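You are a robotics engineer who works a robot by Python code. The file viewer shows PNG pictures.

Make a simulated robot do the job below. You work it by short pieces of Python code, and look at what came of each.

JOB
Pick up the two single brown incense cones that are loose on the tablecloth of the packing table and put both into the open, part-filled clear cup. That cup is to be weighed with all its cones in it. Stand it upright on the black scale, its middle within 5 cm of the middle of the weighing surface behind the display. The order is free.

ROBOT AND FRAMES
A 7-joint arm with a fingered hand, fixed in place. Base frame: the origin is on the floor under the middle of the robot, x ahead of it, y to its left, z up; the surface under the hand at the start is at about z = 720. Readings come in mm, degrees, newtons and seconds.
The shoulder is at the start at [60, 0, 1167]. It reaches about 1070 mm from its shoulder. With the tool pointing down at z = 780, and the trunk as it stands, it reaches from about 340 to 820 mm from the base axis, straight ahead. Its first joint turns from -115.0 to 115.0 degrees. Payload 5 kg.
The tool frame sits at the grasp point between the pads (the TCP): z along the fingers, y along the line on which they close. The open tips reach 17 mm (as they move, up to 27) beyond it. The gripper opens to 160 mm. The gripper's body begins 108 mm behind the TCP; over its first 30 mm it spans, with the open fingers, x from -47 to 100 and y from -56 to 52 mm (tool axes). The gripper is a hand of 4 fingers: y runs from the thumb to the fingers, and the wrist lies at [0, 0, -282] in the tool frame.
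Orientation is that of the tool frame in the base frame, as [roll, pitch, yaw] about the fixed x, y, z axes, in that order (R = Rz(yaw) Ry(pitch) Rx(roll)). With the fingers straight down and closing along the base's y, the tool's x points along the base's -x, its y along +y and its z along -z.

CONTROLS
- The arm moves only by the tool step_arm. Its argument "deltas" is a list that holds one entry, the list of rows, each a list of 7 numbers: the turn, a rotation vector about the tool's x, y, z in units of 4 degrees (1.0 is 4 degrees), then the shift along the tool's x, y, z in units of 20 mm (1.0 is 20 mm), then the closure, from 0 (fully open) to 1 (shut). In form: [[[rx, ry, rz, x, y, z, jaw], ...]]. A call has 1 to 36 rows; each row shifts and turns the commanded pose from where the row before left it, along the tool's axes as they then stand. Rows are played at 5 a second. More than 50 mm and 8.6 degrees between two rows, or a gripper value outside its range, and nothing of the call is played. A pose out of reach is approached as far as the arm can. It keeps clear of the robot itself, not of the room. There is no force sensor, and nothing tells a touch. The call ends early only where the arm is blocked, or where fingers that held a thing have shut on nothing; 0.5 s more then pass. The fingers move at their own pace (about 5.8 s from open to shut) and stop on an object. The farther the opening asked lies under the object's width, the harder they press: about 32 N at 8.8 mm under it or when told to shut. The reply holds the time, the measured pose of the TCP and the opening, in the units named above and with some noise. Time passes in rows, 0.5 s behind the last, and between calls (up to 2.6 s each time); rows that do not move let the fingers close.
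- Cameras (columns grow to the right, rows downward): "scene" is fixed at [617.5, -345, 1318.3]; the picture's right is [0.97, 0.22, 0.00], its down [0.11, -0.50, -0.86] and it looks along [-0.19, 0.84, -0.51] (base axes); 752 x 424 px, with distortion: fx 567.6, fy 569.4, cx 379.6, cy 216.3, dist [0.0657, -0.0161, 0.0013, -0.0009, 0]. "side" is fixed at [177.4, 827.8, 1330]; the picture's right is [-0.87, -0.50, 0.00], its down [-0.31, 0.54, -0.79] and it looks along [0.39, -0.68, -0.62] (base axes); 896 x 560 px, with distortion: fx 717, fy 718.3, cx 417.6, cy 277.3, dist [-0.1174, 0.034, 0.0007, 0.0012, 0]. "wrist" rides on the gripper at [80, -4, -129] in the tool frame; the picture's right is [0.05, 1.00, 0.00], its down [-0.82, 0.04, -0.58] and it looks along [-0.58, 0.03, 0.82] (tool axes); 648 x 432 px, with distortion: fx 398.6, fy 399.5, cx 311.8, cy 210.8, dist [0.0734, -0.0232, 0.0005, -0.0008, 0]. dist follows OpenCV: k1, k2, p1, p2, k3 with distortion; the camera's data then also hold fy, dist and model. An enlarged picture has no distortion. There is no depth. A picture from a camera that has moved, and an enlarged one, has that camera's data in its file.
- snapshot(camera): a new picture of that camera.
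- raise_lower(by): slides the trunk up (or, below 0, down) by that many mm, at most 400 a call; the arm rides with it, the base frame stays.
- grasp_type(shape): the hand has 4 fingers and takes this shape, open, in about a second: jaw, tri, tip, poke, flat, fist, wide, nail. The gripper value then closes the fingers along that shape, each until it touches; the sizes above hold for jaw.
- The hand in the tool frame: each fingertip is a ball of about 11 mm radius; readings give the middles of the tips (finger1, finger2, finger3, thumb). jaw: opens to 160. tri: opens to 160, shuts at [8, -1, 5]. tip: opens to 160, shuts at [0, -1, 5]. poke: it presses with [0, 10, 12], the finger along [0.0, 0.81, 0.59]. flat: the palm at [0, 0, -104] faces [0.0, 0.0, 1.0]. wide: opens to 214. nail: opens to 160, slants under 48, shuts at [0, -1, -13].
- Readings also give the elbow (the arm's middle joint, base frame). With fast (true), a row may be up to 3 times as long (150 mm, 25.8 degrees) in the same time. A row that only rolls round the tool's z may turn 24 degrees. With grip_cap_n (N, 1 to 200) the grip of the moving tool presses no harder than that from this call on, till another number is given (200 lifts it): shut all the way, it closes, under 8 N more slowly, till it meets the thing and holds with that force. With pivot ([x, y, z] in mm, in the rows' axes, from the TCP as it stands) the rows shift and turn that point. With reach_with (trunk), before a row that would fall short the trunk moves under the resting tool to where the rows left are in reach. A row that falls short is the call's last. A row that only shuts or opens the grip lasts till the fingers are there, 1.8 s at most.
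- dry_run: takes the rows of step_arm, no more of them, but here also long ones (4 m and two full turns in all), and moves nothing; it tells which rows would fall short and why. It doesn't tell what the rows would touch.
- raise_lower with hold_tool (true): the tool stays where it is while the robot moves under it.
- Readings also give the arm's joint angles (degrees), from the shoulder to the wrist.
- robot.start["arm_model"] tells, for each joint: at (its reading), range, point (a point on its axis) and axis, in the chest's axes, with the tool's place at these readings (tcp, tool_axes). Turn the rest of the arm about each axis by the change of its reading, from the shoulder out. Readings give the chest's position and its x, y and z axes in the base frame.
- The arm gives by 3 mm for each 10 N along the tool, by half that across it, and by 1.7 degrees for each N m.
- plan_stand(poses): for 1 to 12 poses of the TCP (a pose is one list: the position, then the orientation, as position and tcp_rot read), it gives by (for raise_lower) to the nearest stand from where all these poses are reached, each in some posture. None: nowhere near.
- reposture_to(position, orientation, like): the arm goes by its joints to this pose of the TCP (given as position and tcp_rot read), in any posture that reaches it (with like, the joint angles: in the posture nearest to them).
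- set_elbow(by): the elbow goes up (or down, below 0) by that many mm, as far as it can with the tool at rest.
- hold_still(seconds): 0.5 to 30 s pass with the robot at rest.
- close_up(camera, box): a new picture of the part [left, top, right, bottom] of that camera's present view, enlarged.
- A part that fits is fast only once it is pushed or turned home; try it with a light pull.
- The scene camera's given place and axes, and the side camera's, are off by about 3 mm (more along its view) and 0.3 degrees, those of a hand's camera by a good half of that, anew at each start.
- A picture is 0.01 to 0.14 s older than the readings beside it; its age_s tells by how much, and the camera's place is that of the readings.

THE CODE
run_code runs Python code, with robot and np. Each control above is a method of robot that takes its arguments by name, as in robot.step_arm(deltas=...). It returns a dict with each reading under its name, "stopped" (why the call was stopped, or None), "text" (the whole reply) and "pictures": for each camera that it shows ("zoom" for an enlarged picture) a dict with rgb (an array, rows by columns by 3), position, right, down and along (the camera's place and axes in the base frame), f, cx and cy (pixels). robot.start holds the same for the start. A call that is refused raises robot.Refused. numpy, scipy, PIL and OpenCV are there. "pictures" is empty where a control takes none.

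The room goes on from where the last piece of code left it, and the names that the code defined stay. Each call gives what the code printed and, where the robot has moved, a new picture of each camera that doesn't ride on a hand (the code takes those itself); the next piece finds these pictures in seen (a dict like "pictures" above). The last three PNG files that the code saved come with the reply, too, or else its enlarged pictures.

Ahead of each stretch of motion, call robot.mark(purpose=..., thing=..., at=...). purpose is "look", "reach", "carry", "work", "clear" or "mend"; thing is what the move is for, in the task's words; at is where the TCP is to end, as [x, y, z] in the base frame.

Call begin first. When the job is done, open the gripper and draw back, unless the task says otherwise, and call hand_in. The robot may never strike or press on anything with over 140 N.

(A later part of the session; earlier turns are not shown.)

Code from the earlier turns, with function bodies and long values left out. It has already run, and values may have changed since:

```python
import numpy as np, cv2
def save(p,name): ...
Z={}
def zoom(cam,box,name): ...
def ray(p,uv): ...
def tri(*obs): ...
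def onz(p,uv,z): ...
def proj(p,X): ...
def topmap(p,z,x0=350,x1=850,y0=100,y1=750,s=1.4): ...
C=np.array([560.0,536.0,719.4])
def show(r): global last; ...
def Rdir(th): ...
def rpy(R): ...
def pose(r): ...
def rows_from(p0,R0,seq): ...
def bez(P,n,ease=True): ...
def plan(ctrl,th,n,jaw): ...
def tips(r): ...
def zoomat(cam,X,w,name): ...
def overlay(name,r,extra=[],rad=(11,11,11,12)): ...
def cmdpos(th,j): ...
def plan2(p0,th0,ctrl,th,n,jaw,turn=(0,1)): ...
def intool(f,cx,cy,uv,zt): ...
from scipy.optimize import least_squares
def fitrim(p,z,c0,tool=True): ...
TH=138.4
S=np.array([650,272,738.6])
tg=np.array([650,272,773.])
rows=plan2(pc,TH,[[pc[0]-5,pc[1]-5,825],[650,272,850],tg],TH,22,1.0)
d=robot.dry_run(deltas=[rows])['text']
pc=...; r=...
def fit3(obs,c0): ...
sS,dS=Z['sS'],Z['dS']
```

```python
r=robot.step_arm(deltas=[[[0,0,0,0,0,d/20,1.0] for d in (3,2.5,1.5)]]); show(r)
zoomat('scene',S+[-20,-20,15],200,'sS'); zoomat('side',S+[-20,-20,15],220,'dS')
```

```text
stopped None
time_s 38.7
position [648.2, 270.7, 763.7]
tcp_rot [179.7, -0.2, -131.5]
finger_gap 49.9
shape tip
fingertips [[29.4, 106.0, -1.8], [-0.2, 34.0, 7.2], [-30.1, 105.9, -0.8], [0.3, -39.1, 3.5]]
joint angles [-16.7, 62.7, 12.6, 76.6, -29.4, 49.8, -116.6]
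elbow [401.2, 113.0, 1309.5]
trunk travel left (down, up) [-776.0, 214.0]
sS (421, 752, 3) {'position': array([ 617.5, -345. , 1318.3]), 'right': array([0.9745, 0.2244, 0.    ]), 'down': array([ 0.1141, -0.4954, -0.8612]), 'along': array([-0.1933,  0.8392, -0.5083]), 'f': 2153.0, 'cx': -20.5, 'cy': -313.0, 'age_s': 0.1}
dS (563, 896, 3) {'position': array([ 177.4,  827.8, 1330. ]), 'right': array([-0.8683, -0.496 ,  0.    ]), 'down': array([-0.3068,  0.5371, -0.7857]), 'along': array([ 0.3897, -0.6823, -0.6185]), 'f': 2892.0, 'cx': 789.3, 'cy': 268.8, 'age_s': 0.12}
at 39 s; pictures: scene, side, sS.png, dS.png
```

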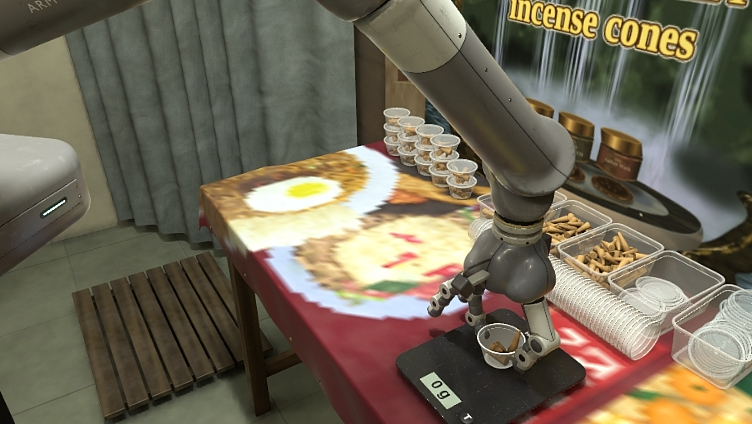

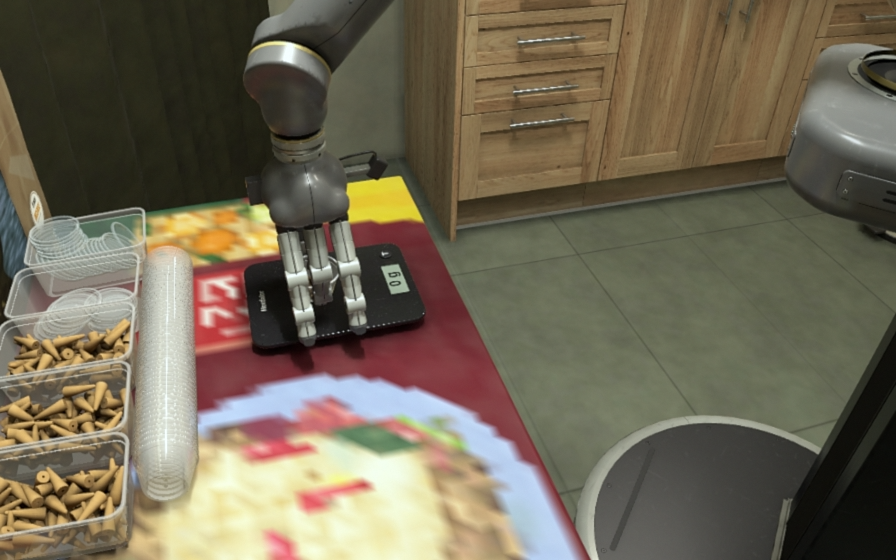

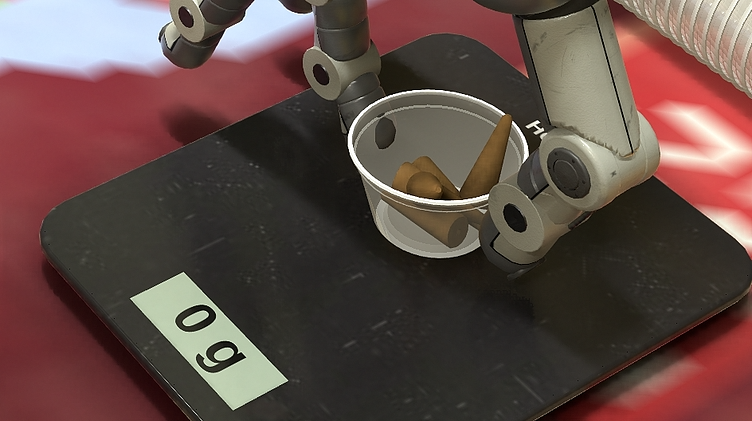

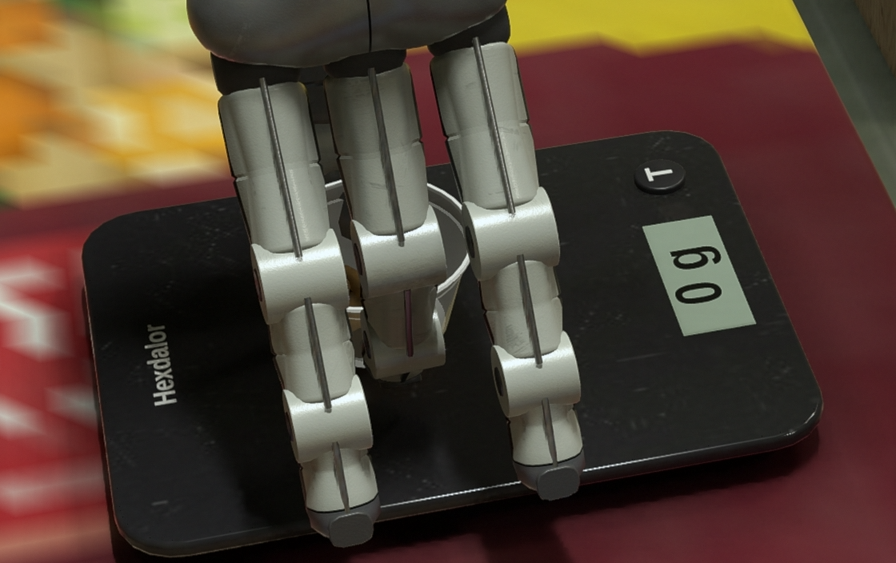

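```python
wS_prev=Z['wS']
zoomat('scene',S+[0,0,22],100,'sS'); zoomat('side',S+[0,0,22],150,'dS'); zoomat('wrist',S+[0,0,23],400,'wS')
for zt in (-10,-8,-6): print(zt,fitrim(Z['wS'],zt,(0,0)),fitrim(wS_prev,zt,(0,0)))
for z in (771,773,775,777): print(z,fitrim(Z['sS'],z,(649,272),False),fitrim(Z['dS'],z,(649,272),False))
for z in (752,753,754): print(z,fitrim(Z['s2'],z,C,False),fitrim(Z['d2'],z,C,False))
```

```text
sS (421, 752, 3) {'position': array([ 617.5, -345. , 1318.3]), 'right': array([0.9745, 0.2244, 0.    ]), 'down': array([ 0.1141, -0.4954, -0.8612]), 'along': array([-0.1933,  0.8392, -0.5083]), 'f': 4295.0, 'cx': -536.5, 'cy': -745.9, 'age_s': 0.1}
dS (563, 896, 3) {'position': array([ 177.4,  827.8, 1330. ]), 'right': array([-0.8683, -0.496 ,  0.    ]), 'down': array([-0.3068,  0.5371, -0.7857]), 'along': array([ 0.3897, -0.6823, -0.6185]), 'f': 4238.9, 'cx': 1077.0, 'cy': 268.9, 'age_s': 0.12}
wS (436, 648, 3) {'position': array([599.8, 208.2, 892.2]), 'right': array([-0.7802,  0.6255,  0.0061]), 'down': array([0.5148, 0.6365, 0.5744]), 'along': array([ 0.3554,  0.4512, -0.8186]), 'f': 656.6, 'cx': 324.8, 'cy': 254.8, 'age_s': 0.038}
-10 [216.2   0.8  -0.4  32.2] [197.5   0.8  -0.4  32.2]
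-8 [213.8  -0.8  -0.4  33. ] [194.6  -0.8  -0.4  33. ]
-6 [216.7  -2.   -0.4  33.4] [197.1  -2.   -0.4  33.4]
771 [154.9 648.6 272.   31.8] [110.9 651.4 266.   33.8]
773 [155.4 648.6 269.6  31.8] [119.1 650.6 267.2  33.8]
775 [154.7 648.6 267.2  31.8] [119.2 649.  269.2  33.8]
777 [145.5 648.6 266.   31. ] [118.6 647.4 271.2  33.8]
752 [191.8 559.2 537.6  31.8] [195.3 562.  534.8  31.8]
753 [190.5 559.2 536.   31.4] [195.2 561.2 535.6  31.8]
754 [192.  559.6 534.4  31.4] [194.8 560.4 536.   31.8]
at 39 s; pictures: sS.png, dS.png, wS.png
```

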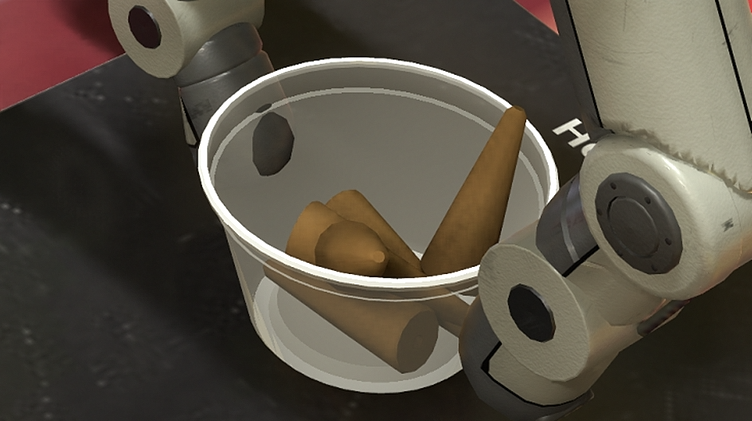

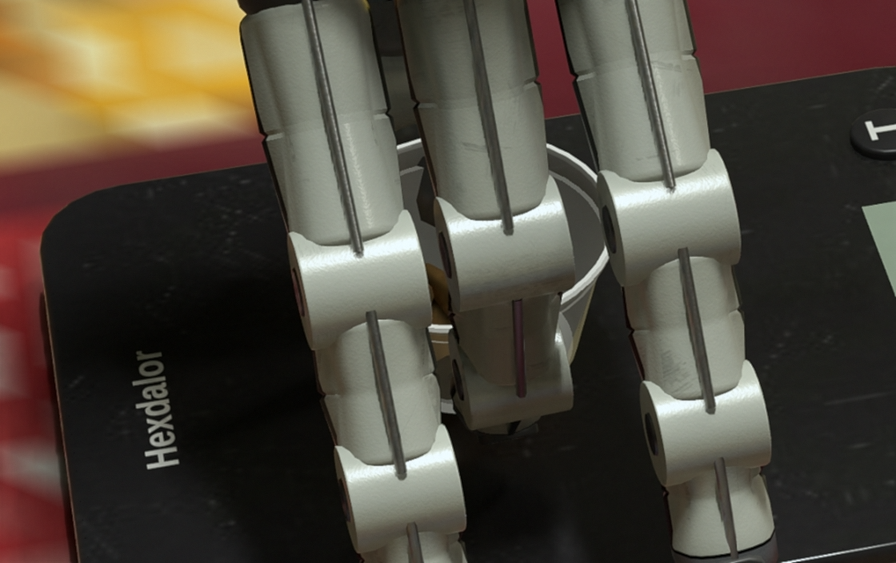

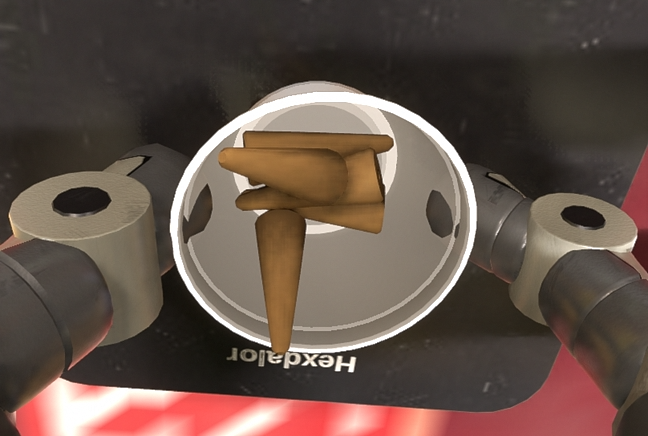

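```python
r=robot.step_arm(deltas=[[[0,0,0,0,0,1.6/20,1.0]]]); show(r)
zoomat('scene',S+[-20,-20,15],200,'sS'); zoomat('wrist',S+[0,0,22],400,'wS')
print(fitrim(Z['wS'],-10,(0,0)))
```

```text
stopped None
time_s 39.4
position [648.5, 272.1, 762.3]
tcp_rot [179.7, -0.2, -131.5]
finger_gap 48.5
shape tip
fingertips [[29.4, 106.0, -1.8], [0.0, 33.9, 6.0], [-30.1, 105.9, -0.8], [0.2, -38.2, 4.3]]
joint angles [-16.7, 62.8, 12.6, 76.5, -29.4, 49.7, -116.6]
elbow [404.1, 111.7, 1308.5]
trunk travel left (down, up) [-776.0, 214.0]
sS (421, 752, 3) {'position': array([ 617.5, -345. , 1318.3]), 'right': array([0.9745, 0.2244, 0.    ]), 'down': array([ 0.1141, -0.4954, -0.8612]), 'along': array([-0.1933,  0.8392, -0.5083]), 'f': 2153.0, 'cx': -20.5, 'cy': -313.0, 'age_s': 0.085}
wS (436, 648, 3) {'position': array([599.3, 208.9, 891. ]), 'right': array([-0.7829,  0.6222,  0.0065]), 'down': array([0.5118, 0.638 , 0.5754]), 'along': array([ 0.3538,  0.4537, -0.8179]), 'f': 656.5, 'cx': 329.5, 'cy': 256.4, 'age_s': 0.022}
[195.1   0.   -0.4  32.6]
at 39 s; pictures: scene, side, sS.png, wS.png
```

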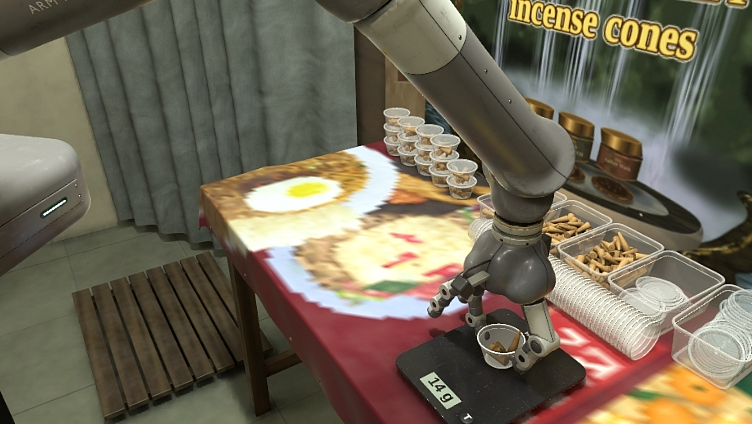

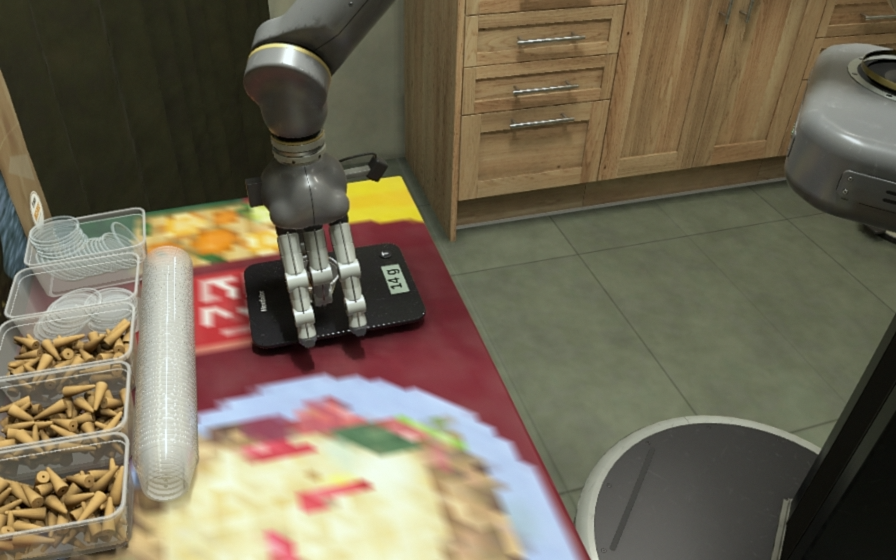

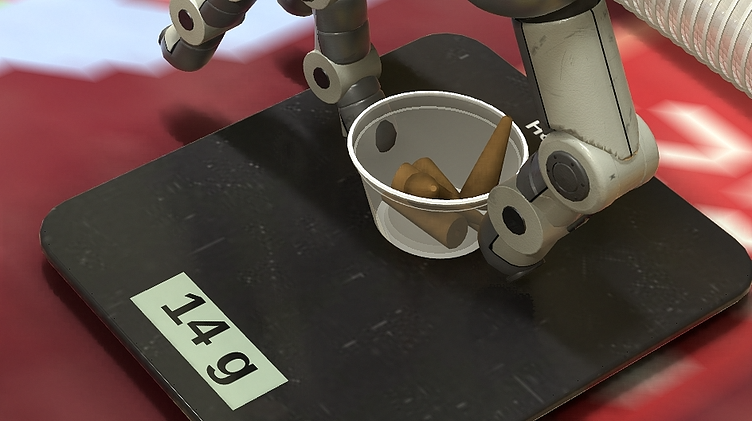

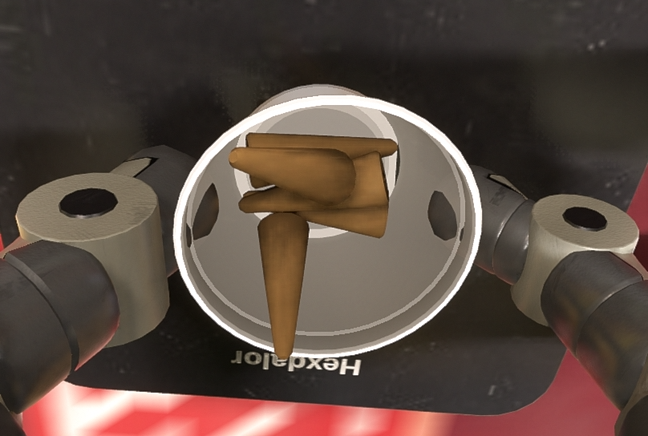

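```python
robot.mark(purpose='clear',thing='clear cup with the cones',at=[615,265,915])
pc=np.array([649,271.8,762.7])
n=11
rows=[[0,0,0,0,0,0,j] for j in (0.66,0.58,0.45)]+plan2(pc,TH,[[649,271.8,840],[649,271.8,870],[615,265,915]],TH,n,np.r_[0.45,0.45,0.42,np.linspace(0.36,0.0,n-3)])
d=robot.dry_run(deltas=[rows])['text']; print(d)
if d.startswith('every'):
    r=robot.step_arm(deltas=[rows]); show(r)
    zoomat('scene',S+[-20,-20,15],200,'sS'); zoomat('side',S+[-20,-20,15],220,'dS'); zoomat('wrist',S+[0,0,20],200,'wS')
    for z in (771,772.5,774): print(z,fitrim(Z['sS'],z,(649,271),False),fitrim(Z['dS'],z,(649,271),False))
```

```text
every row is in reach
fingertips at the last pose, as now bent (base frame): [[516.0, 313.0, 916.0], [590.0, 287.0, 909.0], [556.0, 357.0, 916.0], [644.0, 239.0, 911.0]]
stopped None
time_s 43.8
position [614.7, 265.4, 915.7]
tcp_rot [179.7, -0.1, -131.5]
finger_gap 159.7
shape tip
fingertips [[30.0, 124.3, -14.9], [-0.3, 90.9, 5.8], [-30.3, 125.8, -15.3], [0.0, -92.6, 5.3]]
joint angles [-14.6, 43.7, 15.6, 88.0, -29.5, 58.9, -119.3]
elbow [343.2, 85.7, 1420.2]
trunk travel left (down, up) [-776.0, 214.0]
sS (421, 752, 3) {'position': array([ 617.5, -345. , 1318.3]), 'right': array([0.9745, 0.2244, 0.    ]), 'down': array([ 0.1141, -0.4954, -0.8612]), 'along': array([-0.1933,  0.8392, -0.5083]), 'f': 2153.0, 'cx': -20.5, 'cy': -313.0, 'age_s': 0.073}
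dS (563, 896, 3) {'position': array([ 177.4,  827.8, 1330. ]), 'right': array([-0.8683, -0.496 ,  0.    ]), 'down': array([-0.3068,  0.5371, -0.7857]), 'along': array([ 0.3897, -0.6823, -0.6185]), 'f': 2892.0, 'cx': 789.3, 'cy': 268.8, 'age_s': 0.093}
wS (436, 648, 3) {'position': array([ 564.6,  201. , 1045.4]), 'right': array([-0.781 ,  0.6245,  0.005 ]), 'down': array([0.5122, 0.6362, 0.5771]), 'along': array([ 0.3572,  0.4532, -0.8167]), 'f': 1300.6, 'cx': 429.3, 'cy': 553.7, 'age_s': 0.044}
771 [209.3 648.2 271.   31.8] [185.1 650.2 266.2  31.8]
772.5 [207.5 648.2 269.   31.8] [187.2 649.  267.8  31.8]
774 [206.1 648.2 267.4  31.4] [186.2 647.8 269.4  31.8]
at 44 s; pictures: scene, side, sS.png, dS.png, wS.png
```

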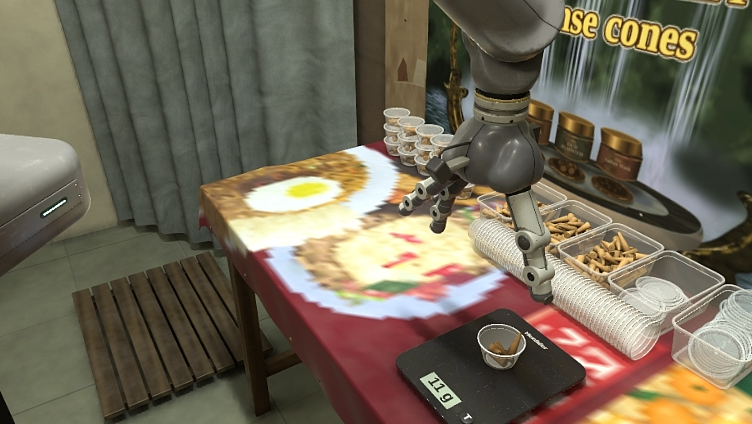

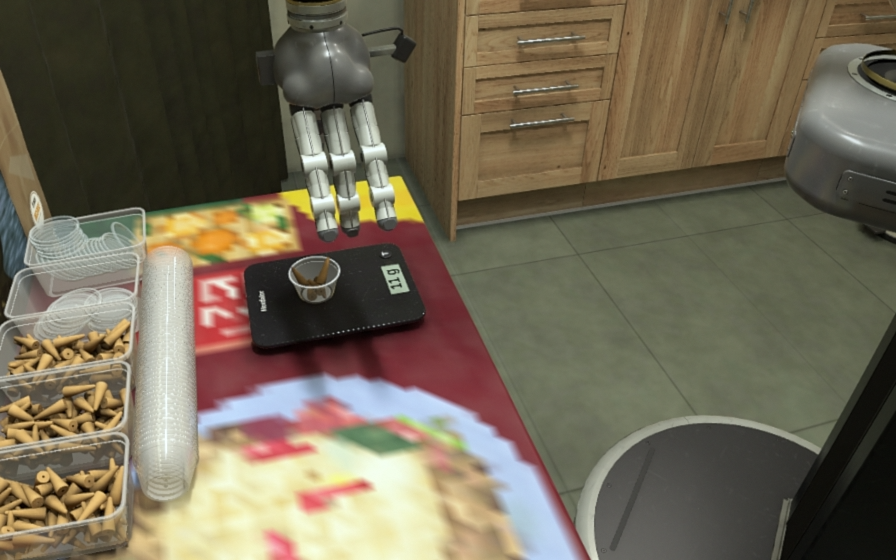

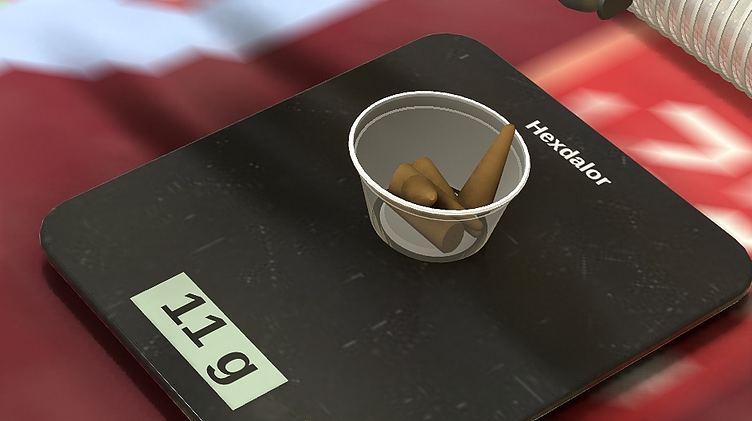

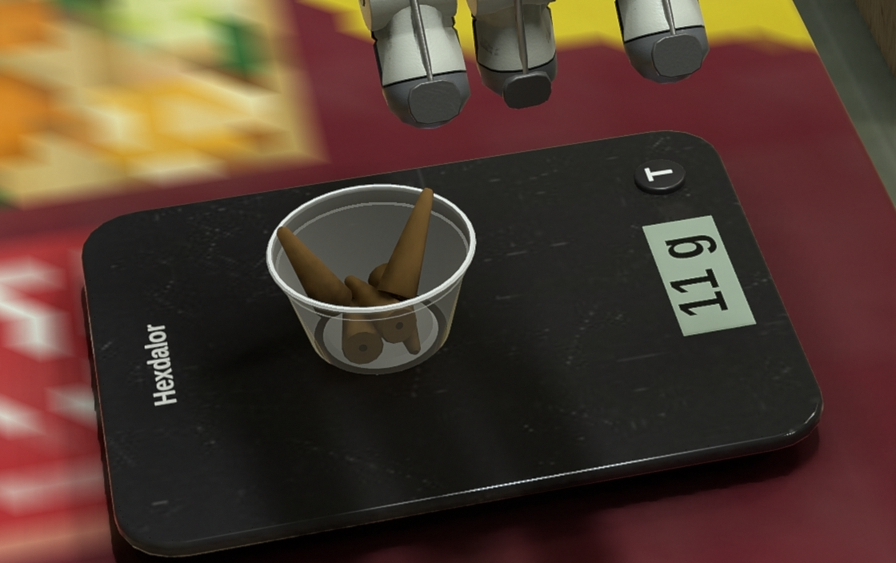

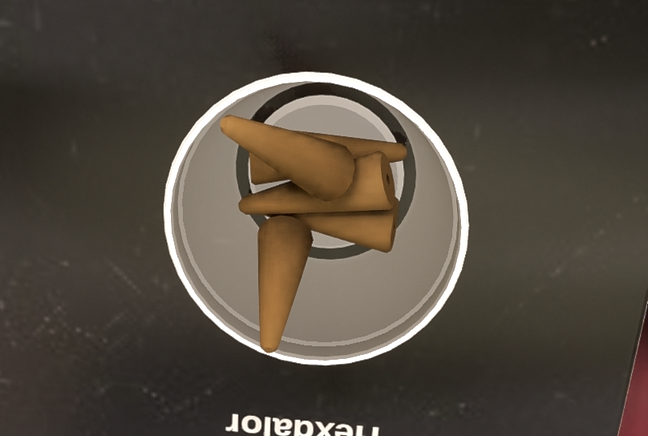

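Request:
hand_in()

```text
Handed in.
```

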